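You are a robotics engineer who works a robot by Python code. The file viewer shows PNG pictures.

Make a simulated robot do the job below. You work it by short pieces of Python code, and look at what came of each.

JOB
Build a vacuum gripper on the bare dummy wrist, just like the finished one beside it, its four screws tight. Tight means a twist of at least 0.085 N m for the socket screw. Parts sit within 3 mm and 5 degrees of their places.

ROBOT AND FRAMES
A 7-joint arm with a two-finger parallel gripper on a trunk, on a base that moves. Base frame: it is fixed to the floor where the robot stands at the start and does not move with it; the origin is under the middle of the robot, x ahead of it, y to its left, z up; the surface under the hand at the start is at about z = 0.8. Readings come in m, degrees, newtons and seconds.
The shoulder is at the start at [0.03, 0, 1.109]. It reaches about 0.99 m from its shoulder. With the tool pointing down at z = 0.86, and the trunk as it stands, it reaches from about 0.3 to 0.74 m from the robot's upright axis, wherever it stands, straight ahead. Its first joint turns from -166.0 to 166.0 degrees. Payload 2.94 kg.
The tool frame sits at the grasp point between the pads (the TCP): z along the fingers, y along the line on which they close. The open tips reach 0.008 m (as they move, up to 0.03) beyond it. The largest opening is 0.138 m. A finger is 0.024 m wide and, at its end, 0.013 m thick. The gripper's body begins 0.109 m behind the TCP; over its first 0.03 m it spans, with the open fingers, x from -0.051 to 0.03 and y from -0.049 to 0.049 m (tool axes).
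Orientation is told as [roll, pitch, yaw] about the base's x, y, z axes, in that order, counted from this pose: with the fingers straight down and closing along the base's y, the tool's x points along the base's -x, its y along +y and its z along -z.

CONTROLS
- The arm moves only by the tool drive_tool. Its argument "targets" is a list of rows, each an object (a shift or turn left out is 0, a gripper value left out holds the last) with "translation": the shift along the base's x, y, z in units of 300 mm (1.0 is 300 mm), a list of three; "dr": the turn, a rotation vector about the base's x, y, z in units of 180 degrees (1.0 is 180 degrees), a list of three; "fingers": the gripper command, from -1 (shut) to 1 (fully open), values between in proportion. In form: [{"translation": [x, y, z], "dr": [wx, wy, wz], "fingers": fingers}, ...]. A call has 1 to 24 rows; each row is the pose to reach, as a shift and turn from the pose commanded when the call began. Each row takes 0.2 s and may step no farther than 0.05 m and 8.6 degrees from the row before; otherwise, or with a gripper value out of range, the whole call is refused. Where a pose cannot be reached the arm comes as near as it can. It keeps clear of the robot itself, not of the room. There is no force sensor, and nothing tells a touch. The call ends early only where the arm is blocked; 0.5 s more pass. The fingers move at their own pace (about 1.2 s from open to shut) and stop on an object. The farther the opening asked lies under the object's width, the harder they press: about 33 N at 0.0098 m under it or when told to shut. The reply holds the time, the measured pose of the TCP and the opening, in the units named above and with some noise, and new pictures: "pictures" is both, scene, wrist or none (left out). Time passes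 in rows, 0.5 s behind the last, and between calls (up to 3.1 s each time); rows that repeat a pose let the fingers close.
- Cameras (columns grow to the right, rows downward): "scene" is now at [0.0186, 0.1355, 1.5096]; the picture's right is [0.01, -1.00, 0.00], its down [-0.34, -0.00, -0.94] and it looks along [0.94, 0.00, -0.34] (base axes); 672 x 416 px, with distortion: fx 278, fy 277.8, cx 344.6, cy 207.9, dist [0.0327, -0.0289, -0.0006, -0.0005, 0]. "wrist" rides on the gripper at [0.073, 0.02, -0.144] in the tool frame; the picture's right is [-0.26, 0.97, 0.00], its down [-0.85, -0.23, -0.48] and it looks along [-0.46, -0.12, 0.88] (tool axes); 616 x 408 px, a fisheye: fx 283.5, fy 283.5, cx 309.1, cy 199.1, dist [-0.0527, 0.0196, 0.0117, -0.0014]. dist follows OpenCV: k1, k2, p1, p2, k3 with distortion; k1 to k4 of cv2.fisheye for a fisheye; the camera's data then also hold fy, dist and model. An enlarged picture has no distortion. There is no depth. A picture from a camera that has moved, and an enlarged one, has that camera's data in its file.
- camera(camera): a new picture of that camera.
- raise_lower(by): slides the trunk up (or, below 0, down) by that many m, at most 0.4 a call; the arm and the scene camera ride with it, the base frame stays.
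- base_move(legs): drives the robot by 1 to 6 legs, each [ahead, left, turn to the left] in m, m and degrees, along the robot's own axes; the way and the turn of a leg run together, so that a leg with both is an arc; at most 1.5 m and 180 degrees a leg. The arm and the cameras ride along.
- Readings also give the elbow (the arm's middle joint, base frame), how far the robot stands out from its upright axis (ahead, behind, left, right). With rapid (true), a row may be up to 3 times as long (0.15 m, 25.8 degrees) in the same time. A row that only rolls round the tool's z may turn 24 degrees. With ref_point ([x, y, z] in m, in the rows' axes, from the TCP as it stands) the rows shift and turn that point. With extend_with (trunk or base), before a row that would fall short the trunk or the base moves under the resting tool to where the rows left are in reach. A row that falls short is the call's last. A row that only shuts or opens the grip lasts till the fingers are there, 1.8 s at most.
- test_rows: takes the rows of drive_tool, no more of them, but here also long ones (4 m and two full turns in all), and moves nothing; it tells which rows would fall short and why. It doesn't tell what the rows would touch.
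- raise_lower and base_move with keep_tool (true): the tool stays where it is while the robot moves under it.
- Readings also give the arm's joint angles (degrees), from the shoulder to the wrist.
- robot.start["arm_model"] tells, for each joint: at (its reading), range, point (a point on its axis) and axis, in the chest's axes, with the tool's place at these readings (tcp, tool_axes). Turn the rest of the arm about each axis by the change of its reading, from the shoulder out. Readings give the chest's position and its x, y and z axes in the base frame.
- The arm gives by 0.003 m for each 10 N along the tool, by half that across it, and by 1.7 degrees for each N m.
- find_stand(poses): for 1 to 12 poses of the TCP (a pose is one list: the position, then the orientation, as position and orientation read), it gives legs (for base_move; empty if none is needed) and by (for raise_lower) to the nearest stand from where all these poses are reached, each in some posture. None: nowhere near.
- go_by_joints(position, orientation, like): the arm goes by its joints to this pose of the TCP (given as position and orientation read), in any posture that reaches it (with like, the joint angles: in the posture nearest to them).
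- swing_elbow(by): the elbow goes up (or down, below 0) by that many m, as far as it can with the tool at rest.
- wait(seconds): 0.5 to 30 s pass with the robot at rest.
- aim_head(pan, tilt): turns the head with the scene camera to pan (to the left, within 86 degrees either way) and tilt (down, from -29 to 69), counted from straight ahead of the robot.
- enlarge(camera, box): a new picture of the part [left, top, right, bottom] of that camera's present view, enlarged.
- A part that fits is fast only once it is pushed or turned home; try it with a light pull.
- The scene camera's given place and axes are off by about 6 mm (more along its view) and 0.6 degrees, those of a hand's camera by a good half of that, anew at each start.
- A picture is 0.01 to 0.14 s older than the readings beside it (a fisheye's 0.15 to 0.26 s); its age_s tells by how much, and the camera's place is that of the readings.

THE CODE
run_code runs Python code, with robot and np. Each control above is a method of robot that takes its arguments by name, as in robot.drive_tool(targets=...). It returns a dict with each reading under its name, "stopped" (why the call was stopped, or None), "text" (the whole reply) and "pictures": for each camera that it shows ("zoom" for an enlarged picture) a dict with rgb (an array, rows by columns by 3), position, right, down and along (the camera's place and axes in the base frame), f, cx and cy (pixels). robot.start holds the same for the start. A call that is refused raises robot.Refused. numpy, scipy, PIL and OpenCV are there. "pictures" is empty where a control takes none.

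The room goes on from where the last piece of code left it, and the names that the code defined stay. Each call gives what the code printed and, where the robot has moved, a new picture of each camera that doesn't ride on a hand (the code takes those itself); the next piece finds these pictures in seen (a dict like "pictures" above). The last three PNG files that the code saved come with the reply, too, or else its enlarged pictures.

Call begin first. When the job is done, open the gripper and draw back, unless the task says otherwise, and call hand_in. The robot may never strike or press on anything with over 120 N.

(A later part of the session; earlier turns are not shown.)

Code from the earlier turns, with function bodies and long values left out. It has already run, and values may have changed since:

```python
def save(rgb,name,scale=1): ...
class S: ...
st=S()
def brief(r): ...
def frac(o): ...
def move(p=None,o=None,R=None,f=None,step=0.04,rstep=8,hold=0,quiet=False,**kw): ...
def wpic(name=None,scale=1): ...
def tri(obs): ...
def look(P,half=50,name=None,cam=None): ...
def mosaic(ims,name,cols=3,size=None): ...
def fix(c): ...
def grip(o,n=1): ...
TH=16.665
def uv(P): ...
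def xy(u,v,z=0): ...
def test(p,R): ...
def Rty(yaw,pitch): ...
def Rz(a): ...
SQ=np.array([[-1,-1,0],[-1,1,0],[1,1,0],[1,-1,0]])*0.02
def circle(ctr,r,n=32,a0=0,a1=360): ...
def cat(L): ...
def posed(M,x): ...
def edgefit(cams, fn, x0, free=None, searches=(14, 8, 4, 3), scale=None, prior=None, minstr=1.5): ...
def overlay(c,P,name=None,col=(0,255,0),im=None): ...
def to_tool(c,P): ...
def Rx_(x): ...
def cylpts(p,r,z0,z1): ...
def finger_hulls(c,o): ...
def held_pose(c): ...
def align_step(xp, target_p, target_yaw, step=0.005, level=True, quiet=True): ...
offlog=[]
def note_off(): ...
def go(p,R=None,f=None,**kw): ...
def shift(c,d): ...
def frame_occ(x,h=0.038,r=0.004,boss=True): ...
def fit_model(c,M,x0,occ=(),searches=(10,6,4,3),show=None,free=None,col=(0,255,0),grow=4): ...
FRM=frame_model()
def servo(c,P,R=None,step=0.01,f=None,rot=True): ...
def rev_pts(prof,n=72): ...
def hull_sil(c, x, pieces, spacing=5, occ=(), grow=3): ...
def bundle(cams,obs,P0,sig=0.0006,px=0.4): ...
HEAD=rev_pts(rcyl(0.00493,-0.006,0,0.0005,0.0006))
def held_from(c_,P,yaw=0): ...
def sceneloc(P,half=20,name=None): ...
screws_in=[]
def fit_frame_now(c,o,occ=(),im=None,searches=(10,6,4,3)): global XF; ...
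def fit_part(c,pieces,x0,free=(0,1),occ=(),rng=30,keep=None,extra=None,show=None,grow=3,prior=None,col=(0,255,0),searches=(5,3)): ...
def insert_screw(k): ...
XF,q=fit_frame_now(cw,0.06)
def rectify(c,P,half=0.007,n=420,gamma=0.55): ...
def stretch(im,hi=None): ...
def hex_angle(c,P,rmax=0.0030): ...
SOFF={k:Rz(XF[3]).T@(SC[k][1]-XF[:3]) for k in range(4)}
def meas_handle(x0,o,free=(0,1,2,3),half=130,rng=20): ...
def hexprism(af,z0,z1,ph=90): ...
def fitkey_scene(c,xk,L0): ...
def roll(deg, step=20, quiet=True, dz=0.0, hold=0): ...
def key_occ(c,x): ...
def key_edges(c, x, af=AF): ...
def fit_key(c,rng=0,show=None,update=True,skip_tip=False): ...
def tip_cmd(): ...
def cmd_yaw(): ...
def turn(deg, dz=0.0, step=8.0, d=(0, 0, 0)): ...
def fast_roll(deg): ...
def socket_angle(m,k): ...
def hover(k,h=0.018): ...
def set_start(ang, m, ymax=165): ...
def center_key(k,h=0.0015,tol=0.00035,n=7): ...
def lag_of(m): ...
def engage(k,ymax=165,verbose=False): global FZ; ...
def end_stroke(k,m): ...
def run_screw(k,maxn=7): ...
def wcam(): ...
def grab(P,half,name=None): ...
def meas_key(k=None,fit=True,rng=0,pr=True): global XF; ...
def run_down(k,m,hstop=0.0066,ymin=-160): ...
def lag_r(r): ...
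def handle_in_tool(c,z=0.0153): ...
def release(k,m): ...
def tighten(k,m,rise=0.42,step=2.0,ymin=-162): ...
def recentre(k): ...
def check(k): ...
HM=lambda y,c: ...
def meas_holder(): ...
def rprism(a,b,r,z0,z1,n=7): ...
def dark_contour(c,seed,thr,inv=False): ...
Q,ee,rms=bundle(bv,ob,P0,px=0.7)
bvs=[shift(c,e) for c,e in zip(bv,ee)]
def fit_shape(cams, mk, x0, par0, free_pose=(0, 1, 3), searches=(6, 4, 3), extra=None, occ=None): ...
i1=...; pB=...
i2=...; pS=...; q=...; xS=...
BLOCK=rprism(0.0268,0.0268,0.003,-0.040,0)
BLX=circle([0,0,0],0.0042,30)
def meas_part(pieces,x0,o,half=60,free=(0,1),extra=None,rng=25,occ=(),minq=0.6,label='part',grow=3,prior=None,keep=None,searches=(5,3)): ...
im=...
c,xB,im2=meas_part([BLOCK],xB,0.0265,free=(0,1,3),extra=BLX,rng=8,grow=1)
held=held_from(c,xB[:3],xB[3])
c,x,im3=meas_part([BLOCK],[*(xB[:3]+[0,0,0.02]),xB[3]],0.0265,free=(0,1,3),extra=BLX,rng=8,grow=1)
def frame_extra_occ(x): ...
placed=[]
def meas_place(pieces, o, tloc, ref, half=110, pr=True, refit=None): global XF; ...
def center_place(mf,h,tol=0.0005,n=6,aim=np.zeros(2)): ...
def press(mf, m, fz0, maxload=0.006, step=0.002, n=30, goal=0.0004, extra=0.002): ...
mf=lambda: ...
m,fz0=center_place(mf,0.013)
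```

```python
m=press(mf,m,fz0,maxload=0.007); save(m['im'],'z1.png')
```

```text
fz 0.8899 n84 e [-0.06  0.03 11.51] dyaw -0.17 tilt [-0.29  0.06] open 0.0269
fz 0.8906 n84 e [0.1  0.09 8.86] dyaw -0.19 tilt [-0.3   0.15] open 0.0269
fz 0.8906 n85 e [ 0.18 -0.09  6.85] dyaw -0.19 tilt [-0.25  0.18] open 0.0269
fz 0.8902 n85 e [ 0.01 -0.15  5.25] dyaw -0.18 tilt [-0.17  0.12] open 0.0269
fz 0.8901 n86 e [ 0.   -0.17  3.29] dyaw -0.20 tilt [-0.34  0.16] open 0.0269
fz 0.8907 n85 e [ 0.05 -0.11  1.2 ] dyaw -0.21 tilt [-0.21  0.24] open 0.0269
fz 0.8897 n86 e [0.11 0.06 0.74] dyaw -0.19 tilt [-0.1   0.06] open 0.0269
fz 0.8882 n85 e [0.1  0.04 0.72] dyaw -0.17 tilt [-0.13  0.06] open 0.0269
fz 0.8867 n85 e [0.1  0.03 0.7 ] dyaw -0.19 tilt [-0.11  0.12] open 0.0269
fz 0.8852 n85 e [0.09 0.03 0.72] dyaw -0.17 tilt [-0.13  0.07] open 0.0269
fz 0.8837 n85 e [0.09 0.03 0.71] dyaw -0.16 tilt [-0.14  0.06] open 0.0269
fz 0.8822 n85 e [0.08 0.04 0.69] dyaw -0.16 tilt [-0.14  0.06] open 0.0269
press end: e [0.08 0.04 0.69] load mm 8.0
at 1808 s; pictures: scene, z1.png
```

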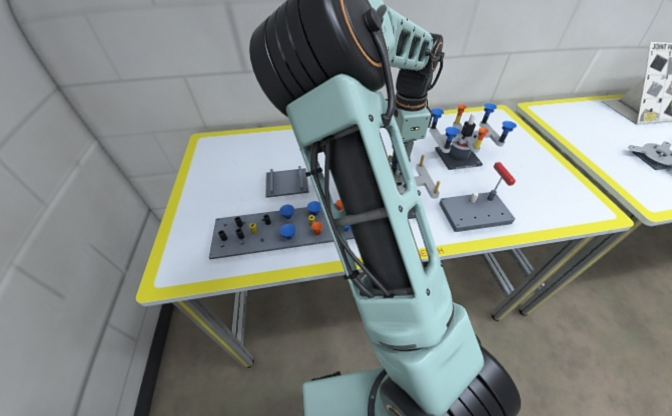

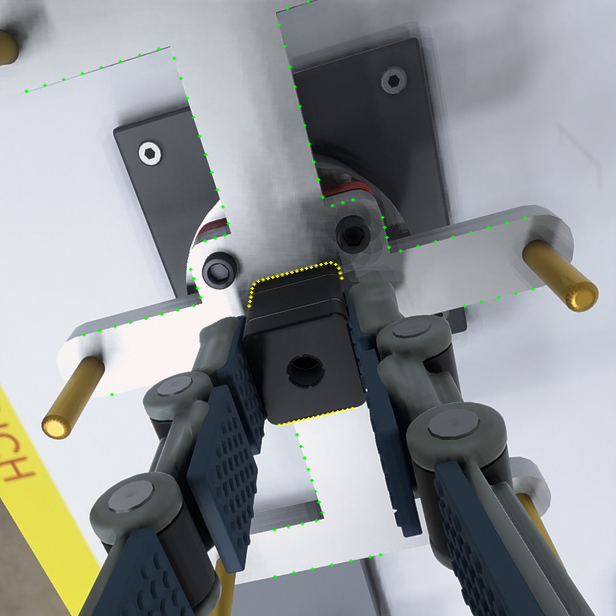

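```python
move(st.p+[0,0,0.008],step=0.002,quiet=True); m=mf()
for i in range(2):
    move(st.p+[0,0,0.001],quiet=True); m=mf()
pulled=m['e'][2]
move(st.p+[0,0,-0.006],step=0.0015,quiet=True); m=mf()
move(st.p+[0,0,0.004],step=0.002,quiet=True); m=mf()
```

```text
Traceback (most recent call last):
  File "code100", line 2, in <module>
    move(st.p+[0,0,0.008],step=0.002,quiet=True); m=mf()
                                                    ~~^^
  File "code98", line 37, in <lambda>
    mf=lambda: meas_place([BLOCK],0.027,[0,0,0],[0,0,-0.04])
               ~~~~~~~~~~^^^^^^^^^^^^^^^^^^^^^^^^^^^^^^^^^^^
  File "code98", line 12, in meas_place
    if q['inl']<0.65: save(im,'bad.png'); raise RuntimeError('poor frame fit %s'%q)
                                          ^^^^^^^^^^^^^^^^^^^^^^^^^^^^^^^^^^^^^^^^^
RuntimeError: poor frame fit {'med': 0.08, 'inl': 0.55, 'n': 84}
at 1810 s; pictures: scene, bad.png
```

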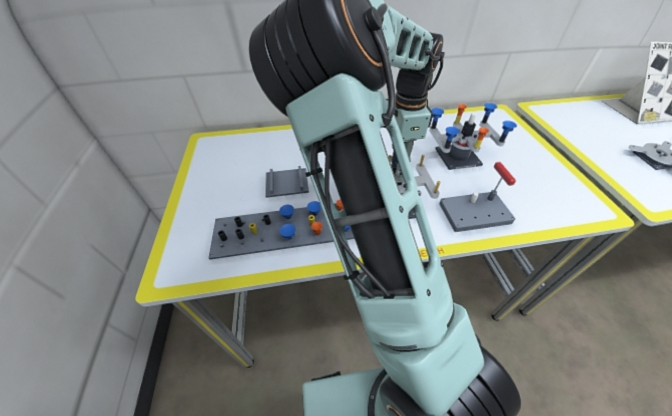

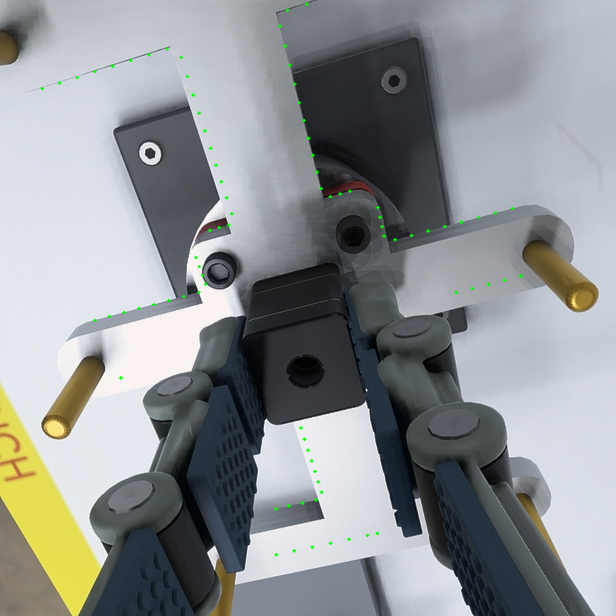

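```python
XFN=np.array([0.5478,0.0226,0.8905,16.72])
def fit_frame_now(c,o,occ=(),im=None,searches=(10,6,4,3)):
    global XF
    best=None
    for x0 in (XF,XFN,XFN-[0,0,0.003,0],XFN-[0,0,0.006,0],XFN+[0,0,0.003,0],XFN-[0,0,0.009,0]):
        i2=None if im is None else im.copy()
        x,q=fit_model(c,FRM,x0,frame_occ(x0)+frame_extra_occ(x0)+finger_hulls(c,o)+list(occ),show=i2,searches=searches)
        if best is None or q['inl']>best[1]['inl']: best=(x,q,i2)
        if q['inl']>0.85: break
    XF=best[0]
    if im is not None: im[:]=best[2]
    return best[:2]
XF=XFN.copy(); m=mf()
for i in range(2):
    move(st.p+[0,0,0.001],quiet=True); m=mf()
```

```text
fz 0.8902 n85 e [0.06 0.02 0.7 ] dyaw -0.19 tilt [-0.15  0.16] open 0.0269
fz 0.8913 n85 e [0.05 0.   0.63] dyaw -0.18 tilt [-0.21  0.19] open 0.0269
fz 0.8923 n85 e [0.05 0.02 0.66] dyaw -0.20 tilt [-0.2  0.2] open 0.0269
at 1812 s; pictures: scene, 4778_zoom.png, 4781_zoom.png, 4784_zoom.png
```

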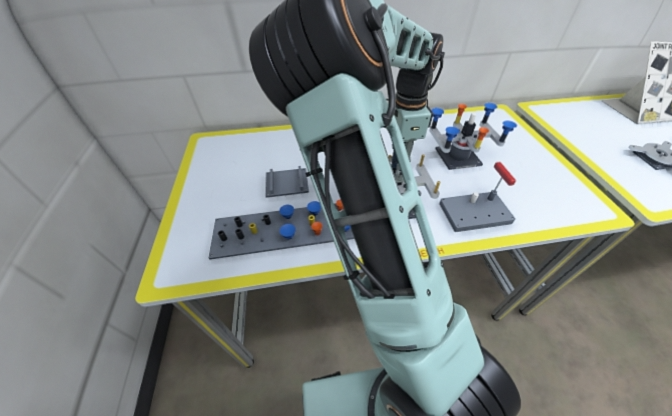

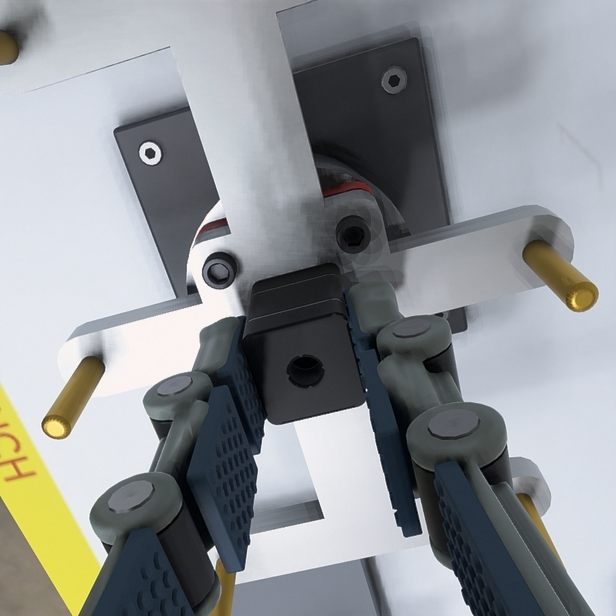

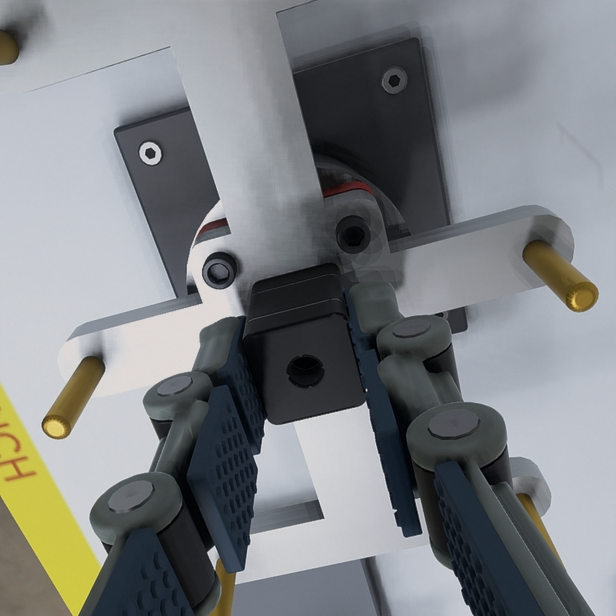

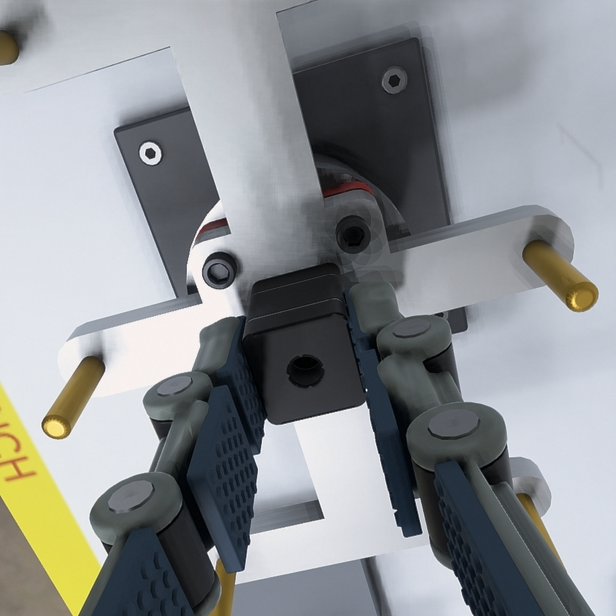

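```python
move(st.p+[0,0,-0.002],quiet=True); grip(0.04)
placed.append(BLOCK+[0,0,0.04])
move(st.p+[0,0,0.09],step=0.012,quiet=True); note_off()
SIL=rev_pts([(0.0079,-0.030),(0.0079,-0.0027),(0.0053,0)])
go(xS[:3]+[0,0,0.17],Rty(TH-90,0),f=frac(0.03),step=0.03)
go(xS[:3]+[0,0,0.05]-st.off,step=0.015)
def approach_pick(pieces,x,o,zt,R,half=50,extra=None,occ=(),minq=0.6,tolx=0.0012,toly=0.0005,keep=None):
    c,x,im=meas_part(pieces,x,o,half=half,extra=extra,occ=occ,minq=minq,keep=keep)
    servo(c,x[:3]+[0,0,zt],R,step=0.006)
    for i in range(5):
        c,x,im=meas_part(pieces,x,o,half=half,extra=extra,rng=14,occ=occ,minq=minq,keep=keep); t=to_tool(c,x[:3])
        if abs(t[0])<tolx and abs(t[1]+0.0002)<toly: break
        if i<4: servo(c,x[:3]+[0,0,zt]+0.3*(c['tcp_est']-x[:3]-[0,0,zt]))
    return c,x,im
c,xS,im=approach_pick([SIL],xS,0.03,0.014,Rty(TH-90,0))
grip(0.02); grip(0.005)
c,xS,im2=meas_part([SIL],xS,0.0157,half=50,rng=8,grow=1)
held=held_from(c,xS[:3])
move(st.p+[0,0,0.025],step=0.003,quiet=True)
c3=fix(grab(xS[:3],50))
mosaic([im,im2,c3],'m.png',3)
```

```text
opening 0.04
t 1818.6 pos [0.5738, -0.2057, 1.0242] ori [0.1, -0.1, -73.4] open 0.03 J [4.6, 42.3, -58.2, 71.2, 35.1, 84.4, 31.6] stopped None
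t 1821.2 pos [0.5728, -0.2046, 0.9006] ori [-0.1, 0.0, -73.5] open 0.03 J [3.8, 49.2, -55.0, 82.5, 41.4, 69.9, 26.5] stopped None
part [ 0.5731 -0.2058  0.8506  0.    ] {'med': 0.24, 'inl': 0.97, 'n': 104} in tool [-0.6  -0.17 50.  ]
part [ 0.5732 -0.2059  0.8506  0.    ] {'med': 0.24, 'inl': 0.95, 'n': 127} in tool [-0.08  0.03 14.  ]
opening 0.02
opening 0.016
part [ 0.5729 -0.2059  0.8506  0.    ] {'med': 0.25, 'inl': 0.96, 'n': 53} in tool [-0.02 -0.19 14.  ]
at 1830 s; pictures: scene, m.png
```

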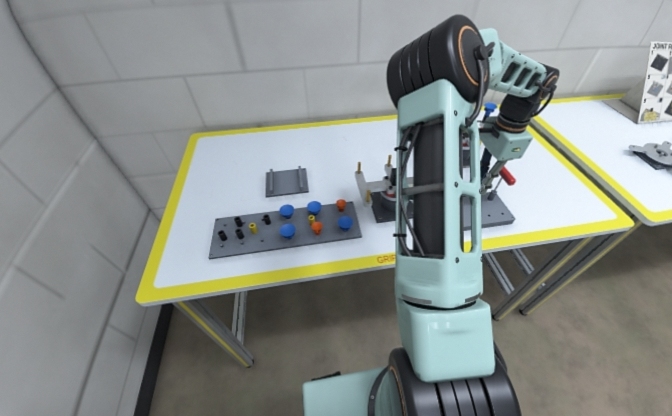

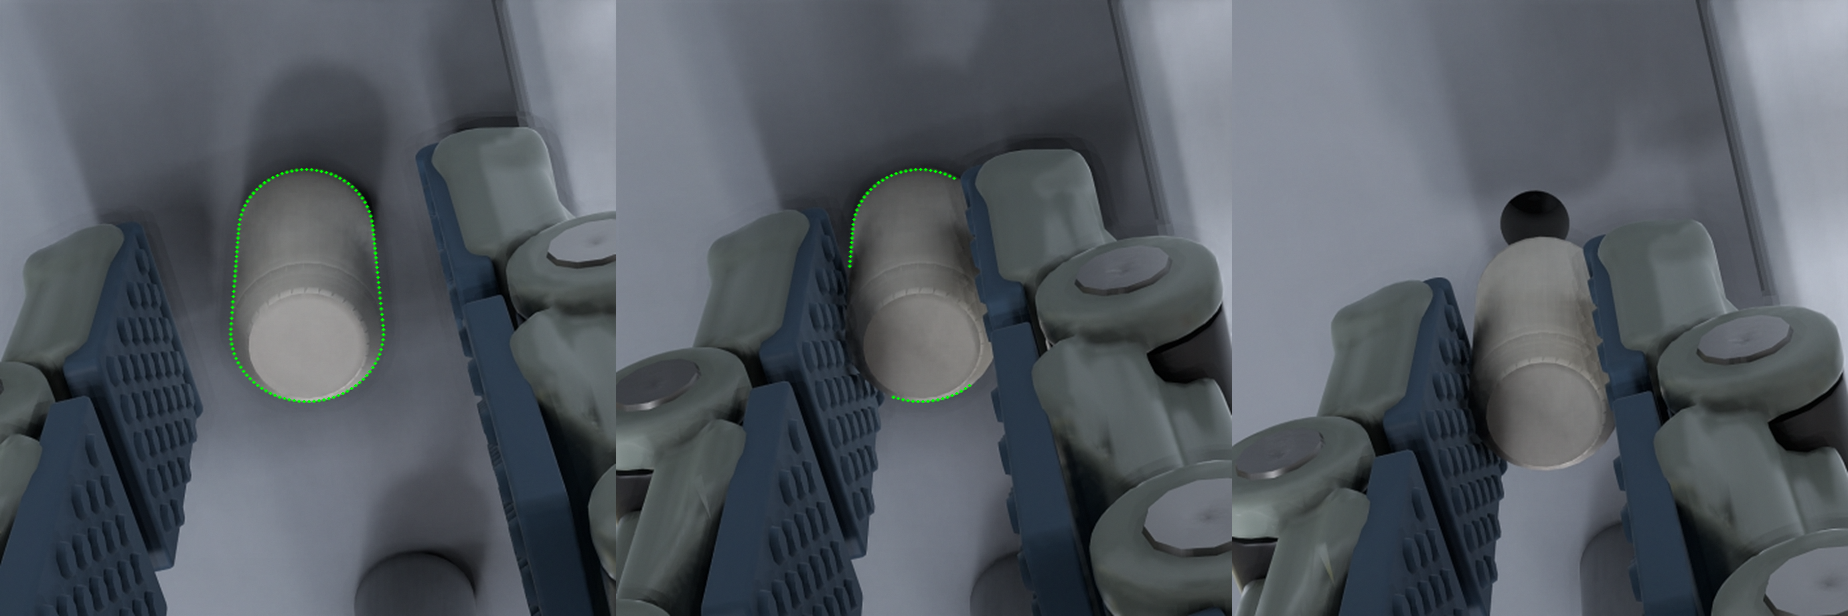

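```python
move([st.p[0],st.p[1],1.06],step=0.02,quiet=True)
go([0.46,-0.05,1.12],Rty(-2,0),step=0.03)
print(st.last['joint angles'])
robot.aim_head(pan=-5,tilt=35)
INS=np.array([0.42,0.10,1.22]); go(INS,Rty(-2,0),step=0.03)
sA=sceneloc(INS-[0,0,0.035],25); cA=fix(grab(INS,40))
xh=held_pose(cA); sA_=shift(sA,np.array([0.0008,-0.0044,0.0014])); im=sA['rgb'].copy()
for dd,rr in [(0,0.0053),(0.030,0.008),(0.040,0.004)]: overlay(sA_,circle(xh[:3]-[0,0,dd],rr,24)[0],im=im)
mosaic([sA,im],'m.png',2)
```

```text
t 1834.5 pos [0.4598, -0.0507, 1.123] ori [0.2, 0.2, -1.9] open 0.016 J [-25.9, 9.0, -54.6, 91.2, 7.5, 83.9, -10.5] stopped None
[-25.9, 9.0, -54.6, 91.2, 7.5, 83.9, -10.5]
t 1838.1 pos [0.4204, 0.0993, 1.224] ori [0.0, 0.1, -1.9] open 0.016 J [-39.7, 4.3, -43.6, 77.6, 3.1, 99.4, 15.4] stopped None
at 1839 s; pictures: scene, m.png
```

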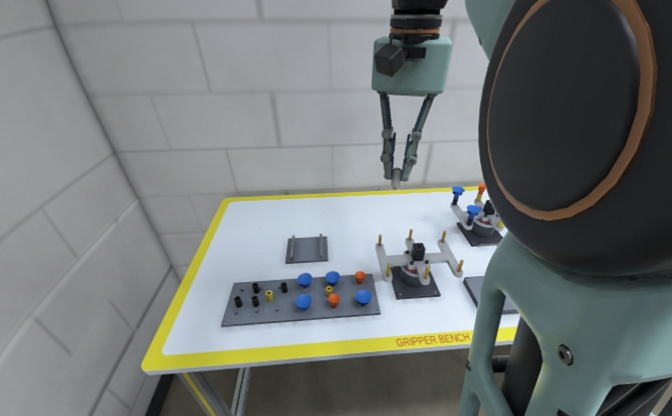

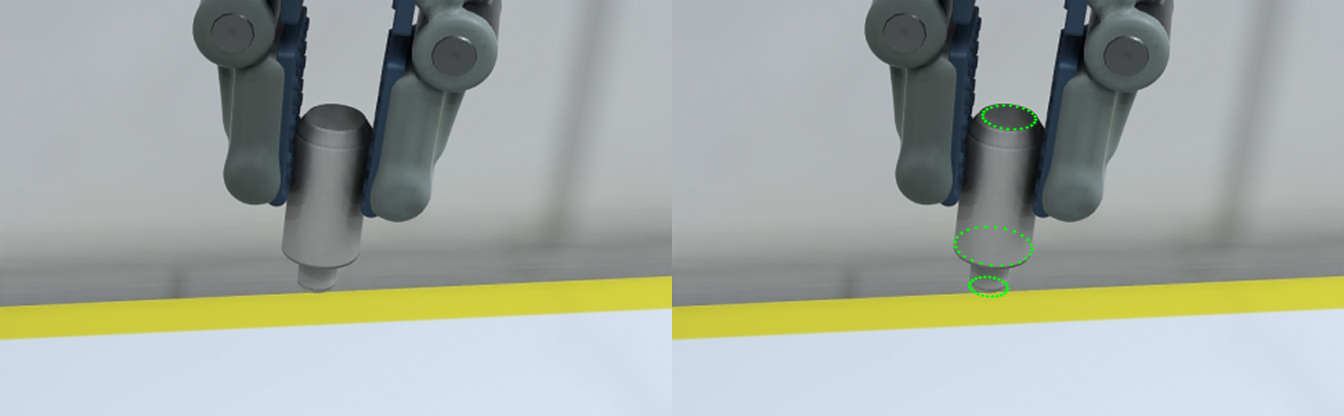

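```python
go([0.52,0.03,1.08],Rty(TH,0),step=0.03)
r=robot.swing_elbow(by=0.05); brief(r); offlog.clear(); note_off()
robot.aim_head(pan=0,tilt=48)
SPG=rev_pts([(0.004,-0.030),(0.004,-0.0385),(0.003,-0.0395)])
XF=XFN.copy()
go(XF[:3]+[0,0,0.04+0.0535+0.04],step=0.015)
go(XF[:3]+[0,0,0.04+0.0535+0.015]-st.off,step=0.01)
mf=lambda: meas_place([SIL,SPG],0.016,[0,0,0.04],[0,0,-0.030],half=120)
c=fix(grab(st.p-[0,0,0.03],45)); im=c['rgb'].copy(); x0=held_pose(c)
xh,q=fit_part(c,[SIL],x0,free=(0,1),occ=finger_hulls(c,0.0157),rng=6,grow=1,show=im); print(to_tool(c,xh[:3])*1000,held['p']*1000,q)
m=mf(); 
x,q=fit_model(c,BLX,[*m['tgt'],0],[xh[:3]+SIL@Rx_(xh).T],free=(0,1),searches=(5,3),show=im); print('bore vs frame',(x[:3]-m['tgt'])*1000,q)
m,fz0=center_place(mf,0.0115,tol=0.0004); mosaic([im,m['im']],'m.png',2)
```

```text
t 1841.0 pos [0.5201, 0.0277, 1.0825] ori [0.2, -0.1, 16.2] open 0.016 J [-22.7, 20.3, -46.4, 85.3, 15.0, 80.7, -23.8] stopped None
t 1842.0 pos [0.5201, 0.0268, 1.0825] ori [0.3, 0.1, 16.5] open 0.016 J [-12.4, 17.7, -31.8, 85.0, 9.5, 80.1, -19.7] stopped None
   ['out of reach, approached as far as the arm can: row 1']
t 1845.6 pos [0.5473, 0.0212, 1.0279] ori [0.3, 0.1, 16.5] open 0.016 J [-9.5, 23.6, -30.7, 86.2, 12.4, 73.8, -22.4] stopped None
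t 1847.1 pos [0.5464, 0.0252, 0.9995] ori [0.3, 0.1, 16.5] open 0.016 J [-9.5, 24.7, -30.0, 89.2, 13.0, 69.7, -22.7] stopped None
[ 0.2686 -0.0227 14.0013] [-0.0223 -0.1909 14.0001] {'med': 0.13, 'inl': 0.84, 'n': 61}
fz 0.8894 n132 e [-2.29  2.38 25.8 ] dyaw -16.73 tilt [-0.02 -0.26] open 0.016
bore vs frame [0.1927 0.0316 0.    ] {'med': 0.11, 'inl': 0.93, 'n': 14}
fz 0.8894 n131 e [-2.28  2.38 25.79] dyaw -16.73 tilt [-0.02 -0.26] open 0.016
fz 0.8894 n129 e [ 1.02 -0.19 11.52] dyaw -16.73 tilt [ 0.09 -0.19] open 0.016
fz 0.8893 n129 e [ 0.01 -0.45 11.53] dyaw -16.74 tilt [ 0.09 -0.15] open 0.016
fz 0.8893 n129 e [-0.38  0.57 11.55] dyaw -16.73 tilt [-0.01 -0.18] open 0.016
fz 0.8904 n131 e [ 0.68  0.69 10.5 ] dyaw -16.73 tilt [ 0.02 -0.25] open 0.016
fz 0.8899 n131 e [-0.1  -0.51 11.97] dyaw -16.74 tilt [-0.03 -0.18] open 0.016
fz 0.8900 n130 e [-0.33  0.58 11.91] dyaw -16.73 tilt [ 0.01 -0.17] open 0.016
at 1855 s; pictures: scene, m.png
```

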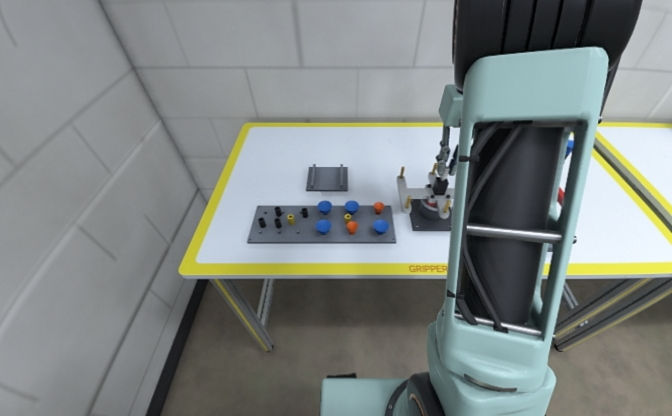

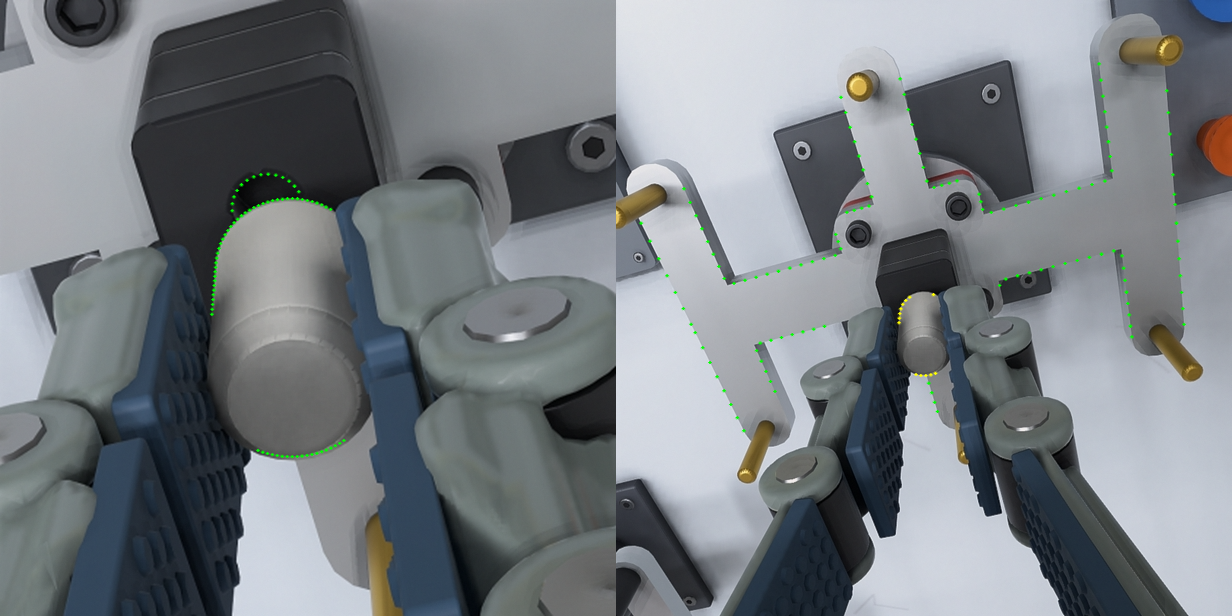

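```python
m=press(mf,m,fz0,maxload=0.006,goal=0.001,extra=0.005); save(m['im'],'z1.png')
```

```text
fz 0.8894 n131 e [-0.35  0.54 10.45] dyaw -16.75 tilt [-0.04 -0.12] open 0.016
fz 0.8896 n130 e [0.14 0.24 8.27] dyaw -16.75 tilt [ 0.08 -0.08] open 0.016
fz 0.8900 n130 e [0.06 0.18 5.88] dyaw -16.73 tilt [ 0.05 -0.15] open 0.016
fz 0.8894 n131 e [0.   0.08 4.49] dyaw -16.73 tilt [-0.05 -0.2 ] open 0.016
fz 0.8899 n127 e [0.01 0.03 1.93] dyaw -16.74 tilt [-0.07 -0.19] open 0.016
fz 0.8887 n125 e [-0.15 -0.05  1.66] dyaw -16.73 tilt [-0.09 -0.14] open 0.016
fz 0.8872 n125 e [-0.13 -0.04  1.65] dyaw -16.73 tilt [-0.04 -0.12] open 0.016
fz 0.8858 n125 e [-0.11  0.02  1.62] dyaw -16.75 tilt [-0.12 -0.1 ] open 0.016
fz 0.8843 n125 e [-0.14  0.01  1.62] dyaw -16.76 tilt [-0.21 -0.1 ] open 0.016
fz 0.8827 n125 e [-0.07 -0.09  1.66] dyaw -16.76 tilt [-0.3  -0.21] open 0.016
press end: e [-0.07 -0.09  1.66] load mm 6.9
at 1866 s; pictures: scene, z1.png
```

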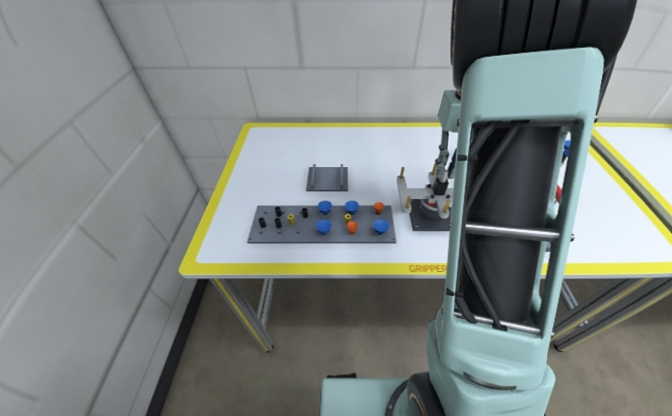

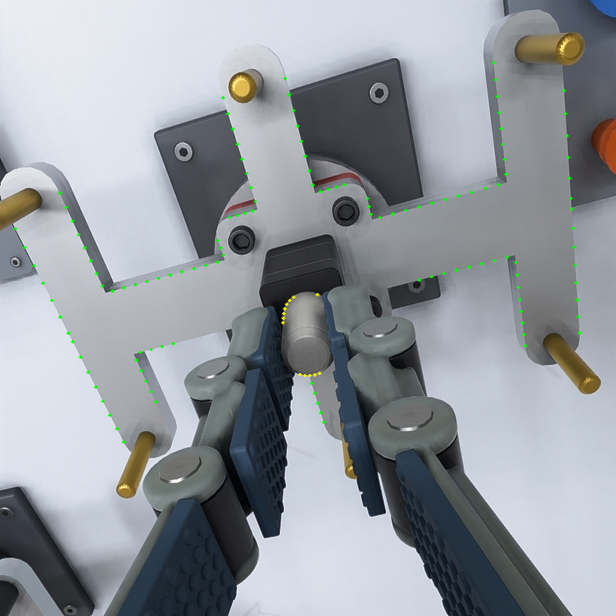

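```python
def pull_test(mf,m,fz0,amt=0.0015):
    load=fz0-m['fz']; e0=m['e'][2]; XF[2]=fz0
    move(st.p+[0,0,load],step=0.002,quiet=True); m=mf()
    move(st.p+[0,0,amt],quiet=True); m=mf()
    print('PULL: rose %.2f mm, pull %.1f mm'%((m['e'][2]-e0)*1000,(m['fz']-fz0)*1000))
    fast=m['e'][2]-e0<0.0004
    move(st.p+[0,0,-amt-0.0003],quiet=True)
    return fast
fast=pull_test(mf,m,fz0); print(fast)
```

```text
fz 0.8896 n124 e [-0.05 -0.14  1.69] dyaw -16.75 tilt [-0.05 -0.12] open 0.016
fz 0.8911 n128 e [-0.05 -0.15  1.69] dyaw -16.76 tilt [ 0.  -0.1] open 0.016
PULL: rose 0.03 mm, pull 1.5 mm
True
at 1869 s; pictures: scene, 4895_zoom.png, 4898_zoom.png
```

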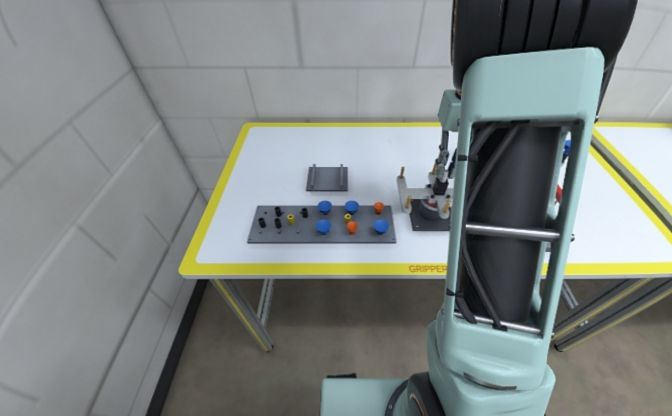

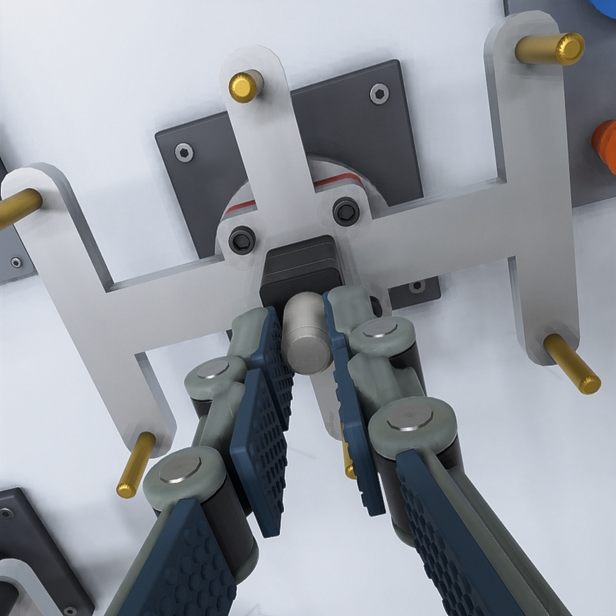

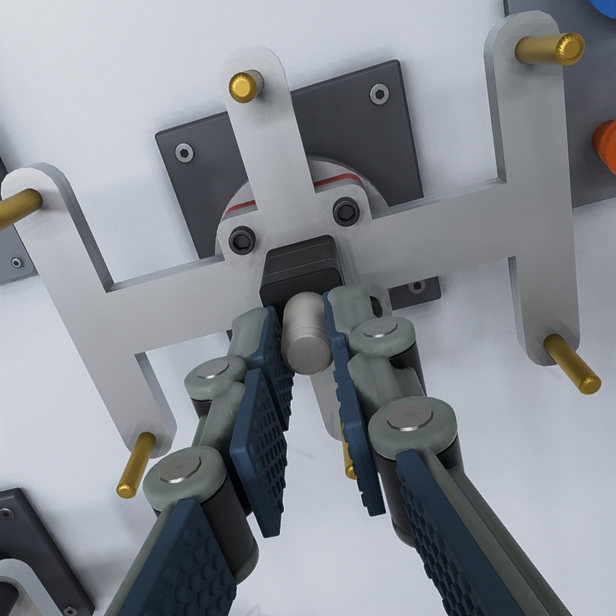

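```python
grip(0.03); placed.append(SIL+[0,0,0.07])
move(st.p+[0,0,0.07],step=0.012,quiet=True); note_off()
R=Rty(TH-50,-50); d=Rz(TH-50)@np.array([1,0,0])
p=XFN[:3]-d*0.15+[0,0,0.135]
print(test(p,R))
go(p,R,f=frac(0.10),step=0.03)
c=fix(grab(XFN[:3]+[0,0,0.03],45,'z1.png')); SIDE=c; w=wpic('w.png',1.5); print(c['position'])
```

```text
opening 0.0296
every row is in reach
t 1874.9 pos [0.4226, 0.1037, 1.0295] ori [0.2, -50.1, -33.4] open 0.1001 J [-48.5, -2.2, -17.0, 133.1, -62.2, 59.9, 120.4] stopped None
[0.3029 0.2047 1.0627]
at 1875 s; pictures: scene, z1.png, w.png
```

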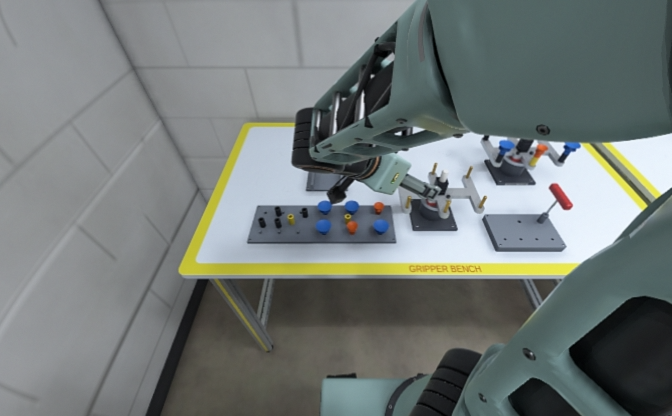

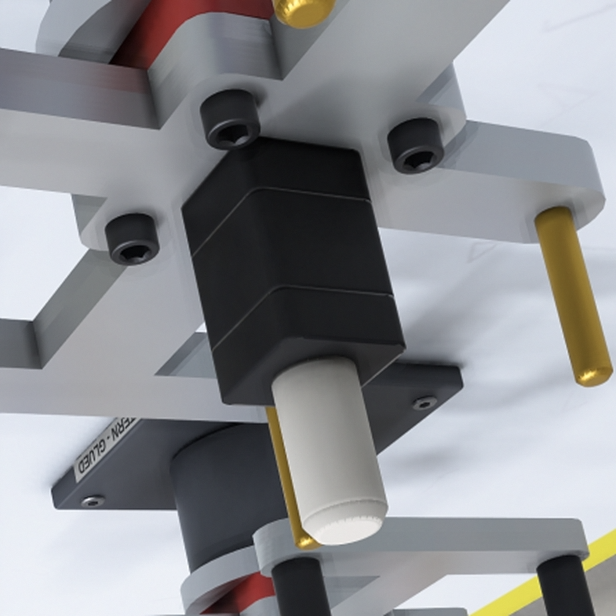

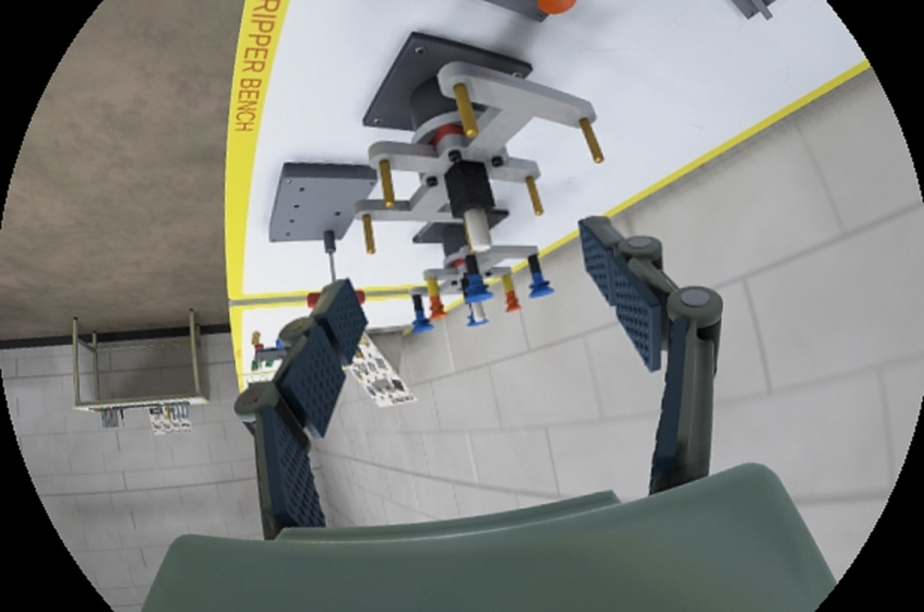

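```python
cw=fix(look(XFN[:3]+[0,0,0.01],110,cam=wcam())); XF=XFN.copy(); x,q=fit_frame_now(cw,0.1); print(x,q)
im=SIDE['rgb'].copy()
xb_,q=fit_part(SIDE,[BLOCK],[*(x[:3]+[0,0,0.04]),x[3]],free=(0,1,2),rng=0,occ=[x[:3]+SIL+[0,0,0.07]],show=im); print('block',(xb_[:3]-x[:3])*1000,q)
xs_,q=fit_part(SIDE,[SIL],[*(x[:3]+[0,0,0.07]),0],free=(2,),rng=0,show=im,searches=(10,5,3)); print('silencer',(xs_[:3]-x[:3])*1000,q)
for k in (1,2,0):
    xh_,q=fit_part(SIDE,[HEAD],[*(x[:3]+Rz(x[3])@[*SOFF[k][:2],0.006]),0],free=(2,),rng=0,show=im); print('head',k,(xh_[2]-x[2])*1000,q)
save(im,'z1.png')
go([0.44,0.20,1.03],Rty(TH,0),f=frac(0.11),step=0.03)
tv={}
for name,ctr in (('cups',xy(0.512,0.085,0.83)),('sleeves',xy(0.512,0.29,0.82))):
    tv[name]=[]
    for dy in (-70,0,70) if name=='cups' else (70,0,-70):
        go(ctr+[0,0,0.15],Rty(TH+dy,0),step=0.03); tv[name].append(fix(grab(ctr,125 if name=='cups' else 100)))
mosaic(tv['cups']+tv['sleeves'],'m.png',3)
```

```text
[ 0.5496  0.0212  0.889  16.6199] {'med': 0.0, 'inl': 0.97, 'n': 122}
block [-0.6504  0.552  40.9545] {'med': 0.21, 'inl': 0.92, 'n': 144}
silencer [ 0.      0.     71.1985] {'med': 0.75, 'inl': 0.72, 'n': 98}
head 1 6.055195338155239 {'med': 0.17, 'inl': 0.9, 'n': 40}
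head 2 6.086696692211846 {'med': 0.25, 'inl': 0.97, 'n': 37}
head 0 6.030832531752073 {'med': 0.25, 'inl': 1.0, 'n': 35}
t 1878.8 pos [0.4402, 0.2005, 1.0354] ori [-0.1, 0.1, 16.4] open 0.1097 J [-46.3, 15.7, -42.1, 97.5, 10.8, 71.2, 2.0] stopped None
t 1881.4 pos [0.4669, 0.2291, 0.9835] ori [0.2, 0.2, -53.5] open 0.1097 J [-51.4, 28.2, -52.2, 95.4, 24.0, 68.2, 63.5] stopped None
t 1884.5 pos [0.4658, 0.2284, 0.9833] ori [0.1, 0.2, 16.5] open 0.1097 J [-41.4, 23.9, -37.3, 95.2, 15.6, 66.2, 0.3] stopped None
t 1887.6 pos [0.4656, 0.2282, 0.9823] ori [0.0, 0.2, 86.5] open 0.1097 J [-31.8, 21.6, -24.3, 95.3, 9.5, 65.3, -64.8] stopped None
t 1890.5 pos [0.4067, 0.4244, 0.9738] ori [0.0, 0.2, 86.5] open 0.1097 J [-45.2, 34.6, -18.8, 76.0, 11.0, 71.4, -43.8] stopped None
t 1893.8 pos [0.4056, 0.4244, 0.9732] ori [0.0, 0.1, 16.5] open 0.1097 J [-53.6, 36.9, -32.7, 76.2, 20.0, 72.6, 20.4] stopped None
t 1897.0 pos [0.4069, 0.4258, 0.9746] ori [0.1, 0.1, -53.4] open 0.1097 J [-62.1, 41.4, -48.5, 76.1, 30.9, 75.7, 83.6] stopped None
at 1897 s; pictures: scene, z1.png, m.png
```

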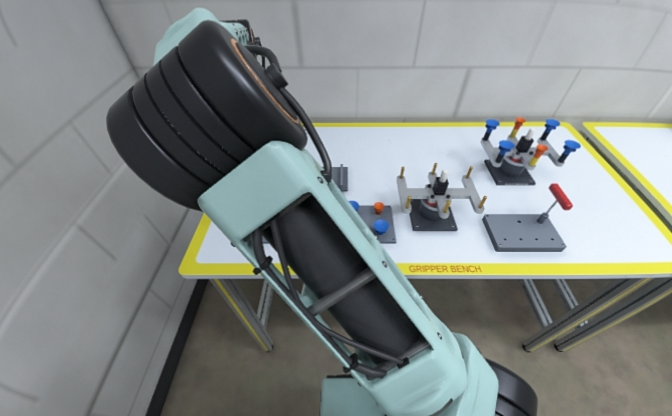

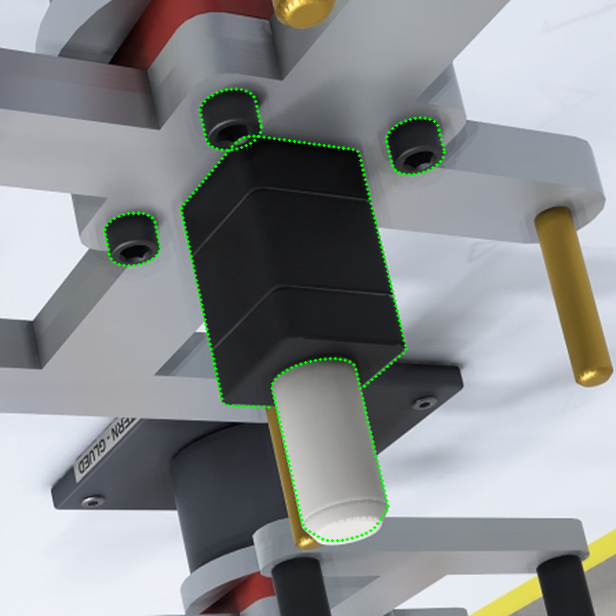

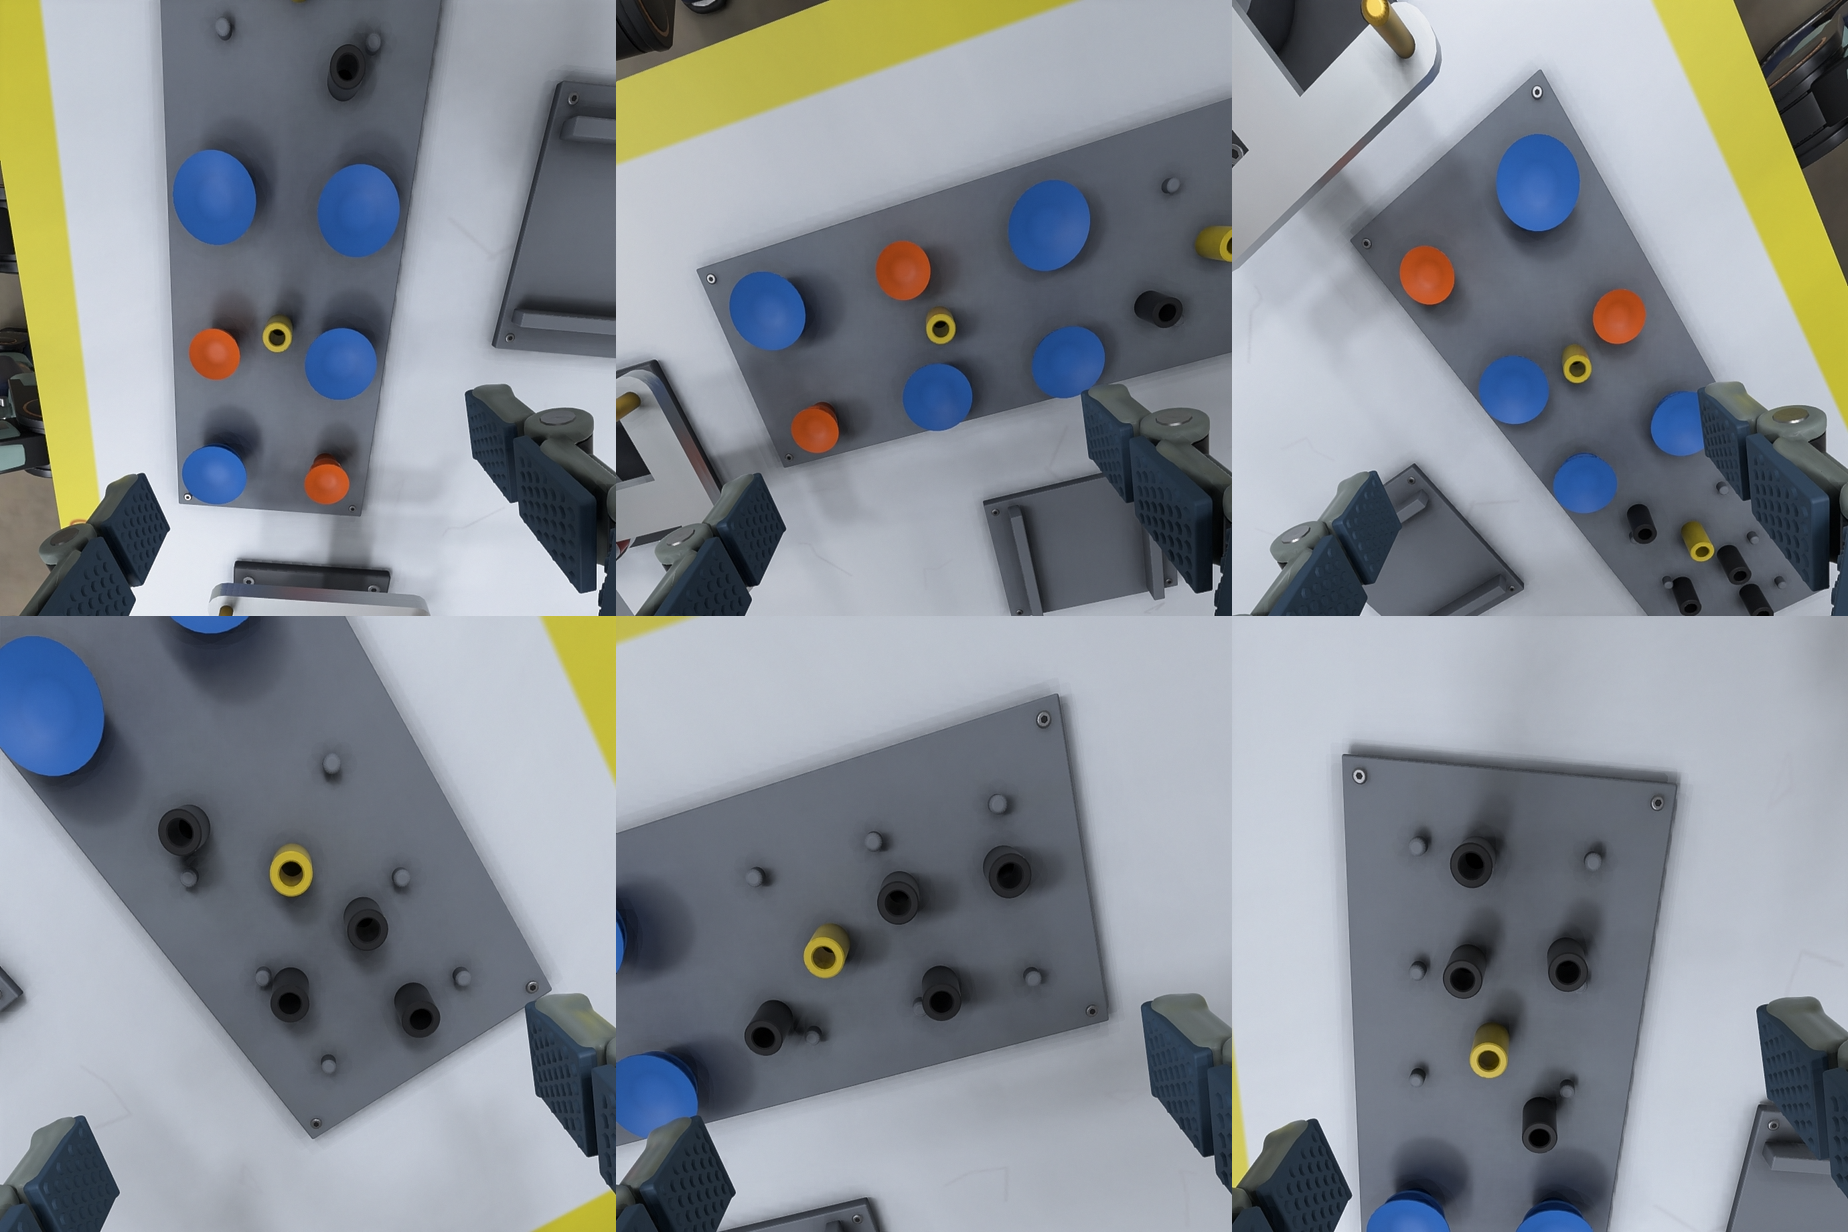

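```python
def mk_obs(D,offs):
    ob=[]
    for k_,L in D.items():
        for i,p in enumerate(L):
            if p is not None: ob.append((i,k_,np.array([p[0]-616*i,p[1]-offs],float)))
    return ob
Ds=dict(K1=[(180,830),(764,1036),(1539,1137)],Y1=[(291,875),(824,958),(1488,1059)],K2=[(368,930),(899,904),(1462,979)],K3=[(289,1002),(941,1001),(1568,971)],K4=[(420,1017),(1010,875),(1471,865)],
 p1=[(331,763),(755,877),(1416,1079)],p2=[(401,877),(874,841),(1417,971)],p3=[(462,977),(998,803),(1417,846)],p4=[(189,879),(812,1037),(1567,1091)],p5=[(263,977),None,None],p6=[(328,1066),(1033,977),(1593,861)],
 b1=[(532,987),(1044,719),(1359,776)],b2=[(316,1123),(1092,1011),(1657,803)])
Ds.pop('p5')
Dc=dict(B1=[(214,475),(767,311),(1538,183)],O1=[(214,354),(903,270),(1619,316)],B2=[(214,197),(1050,225),None],O2=[(326,484),(815,430),(1427,275)],B3=[(341,363),(938,397),(1513,390)],B4=[(359,210),(1068,362),(1584,483)],Y2=[(277,337),(940,328),(1577,369)],
 b3=[(188,497),(711,279),(1537,92)],b4=[(353,509),(789,457),(1366,243)],K1=[(346,67),(1166,312),(1642,531)])
TP={}; tvs={}
for D,offs,nm in ((Ds,616,'sleeves'),(Dc,0,'cups')):
    ob=mk_obs(D,offs); P0={k_:tri([(tv[nm][i],*u) for i,kk,u in ob if kk==k_])[0] for k_ in D}
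    Q,ee,rms=bundle(tv[nm],ob,P0,px=0.6); print(nm,rms,ee*1000); tvs[nm]=[shift(c,e) for c,e in zip(tv[nm],ee)]
    for k_ in Q: print(k_,Q[k_],uv(Q[k_])); TP.setdefault(k_,Q[k_])
ims=[]
for k_ in ('Y1','K1','K2','K3','K4'):
    x,p,q,i_=fit_shape(tvs['sleeves'],lambda p:[rev_pts([(p[0],-p[1]),(p[0],0)])],[*TP[k_],0],[0.0075,0.024,0.0043],free_pose=(0,1,2),extra=lambda p:circle([0,0,0],p[2],24),searches=(5,3)); print(k_,x,p*1000,q)
    if k_=='Y1': ims=i_
mosaic(ims,'m.png',3)
```

```text
sleeves 0.37672148964725183 [[-0.2249  0.084   0.3925]
 [ 0.2397 -0.3326 -0.569 ]
 [-0.014   0.2414  0.1421]]
K1 [0.4335 0.359  0.8347] [0.5183 0.2196 0.8347]
Y1 [0.4002 0.3861 0.8368] [0.4941 0.2551 0.8368]
K2 [0.3791 0.4145 0.8373] [0.482  0.2884 0.8373]
K3 [0.4171 0.4321 0.8347] [0.5235 0.2943 0.8347]
K4 [0.3685 0.4555 0.8346] [0.4837 0.3307 0.8346]
p1 [0.3743 0.3564 0.814 ] [0.4608 0.2341 0.814 ]
p2 [0.3601 0.404  0.8132] [0.4608 0.2838 0.8132]
p3 [0.3457 0.4515 0.8136] [0.4607 0.3334 0.8136]
p4 [0.4403 0.3769 0.8167] [0.5299 0.2348 0.8167]
p6 [0.4123 0.4716 0.8144] [0.5302 0.3335 0.8144]
b1 [0.3176 0.4667 0.8104] [0.4381 0.356  0.8104]
b2 [0.4274 0.4995 0.8108] [0.5527 0.3559 0.8108]
cups 0.386685913301089 [[ 0.0383  0.2596 -0.2014]
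 [ 0.368  -0.266  -0.2644]
 [-0.4126  0.006   0.494 ]]
B1 [0.4376 0.1448 0.8373] [0.4608 0.0133 0.8373]
O1 [0.4162 0.2168 0.8376] [0.4609 0.0883 0.8376]
B2 [0.3945 0.2892 0.8373] [0.4608 0.1639 0.8373]
O2 [0.5045 0.1651 0.8384] [0.5307 0.0135 0.8384]
B3 [0.4838 0.2373 0.8357] [0.5315 0.0886 0.8357]
B4 [0.4624 0.3096 0.8337] [0.5318 0.164  0.8337]
Y2 [0.4454 0.2374 0.8349] [0.4948 0.0997 0.8349]
b3 [0.4254 0.1074 0.8099] [ 0.4384 -0.0191  0.8099]
b4 [0.5361 0.1402 0.8092] [ 0.5538 -0.0195  0.8092]
K1 [0.4348 0.3591 0.8311] [0.5195 0.2193 0.8311]
Y1 [0.4002 0.3857 0.8366 0.    ] [ 7.7527 27.5343  4.4199] {'med': 0.29, 'inl': 0.97}
K1 [0.4336 0.3594 0.8362 0.    ] [ 7.8272 26.8105  4.5056] {'med': 0.25, 'inl': 0.96}
K2 [0.3791 0.4143 0.8367 0.    ] [ 7.8616 27.4873  4.5983] {'med': 0.28, 'inl': 0.93}
K3 [0.4168 0.4321 0.8364 0.    ] [ 7.8471 26.595   4.4738] {'med': 0.24, 'inl': 0.95}
K4 [0.3685 0.4554 0.8367 0.    ] [ 7.8268 26.649   4.5147] {'med': 0.25, 'inl': 0.95}
at 1897 s; pictures: m.png
```

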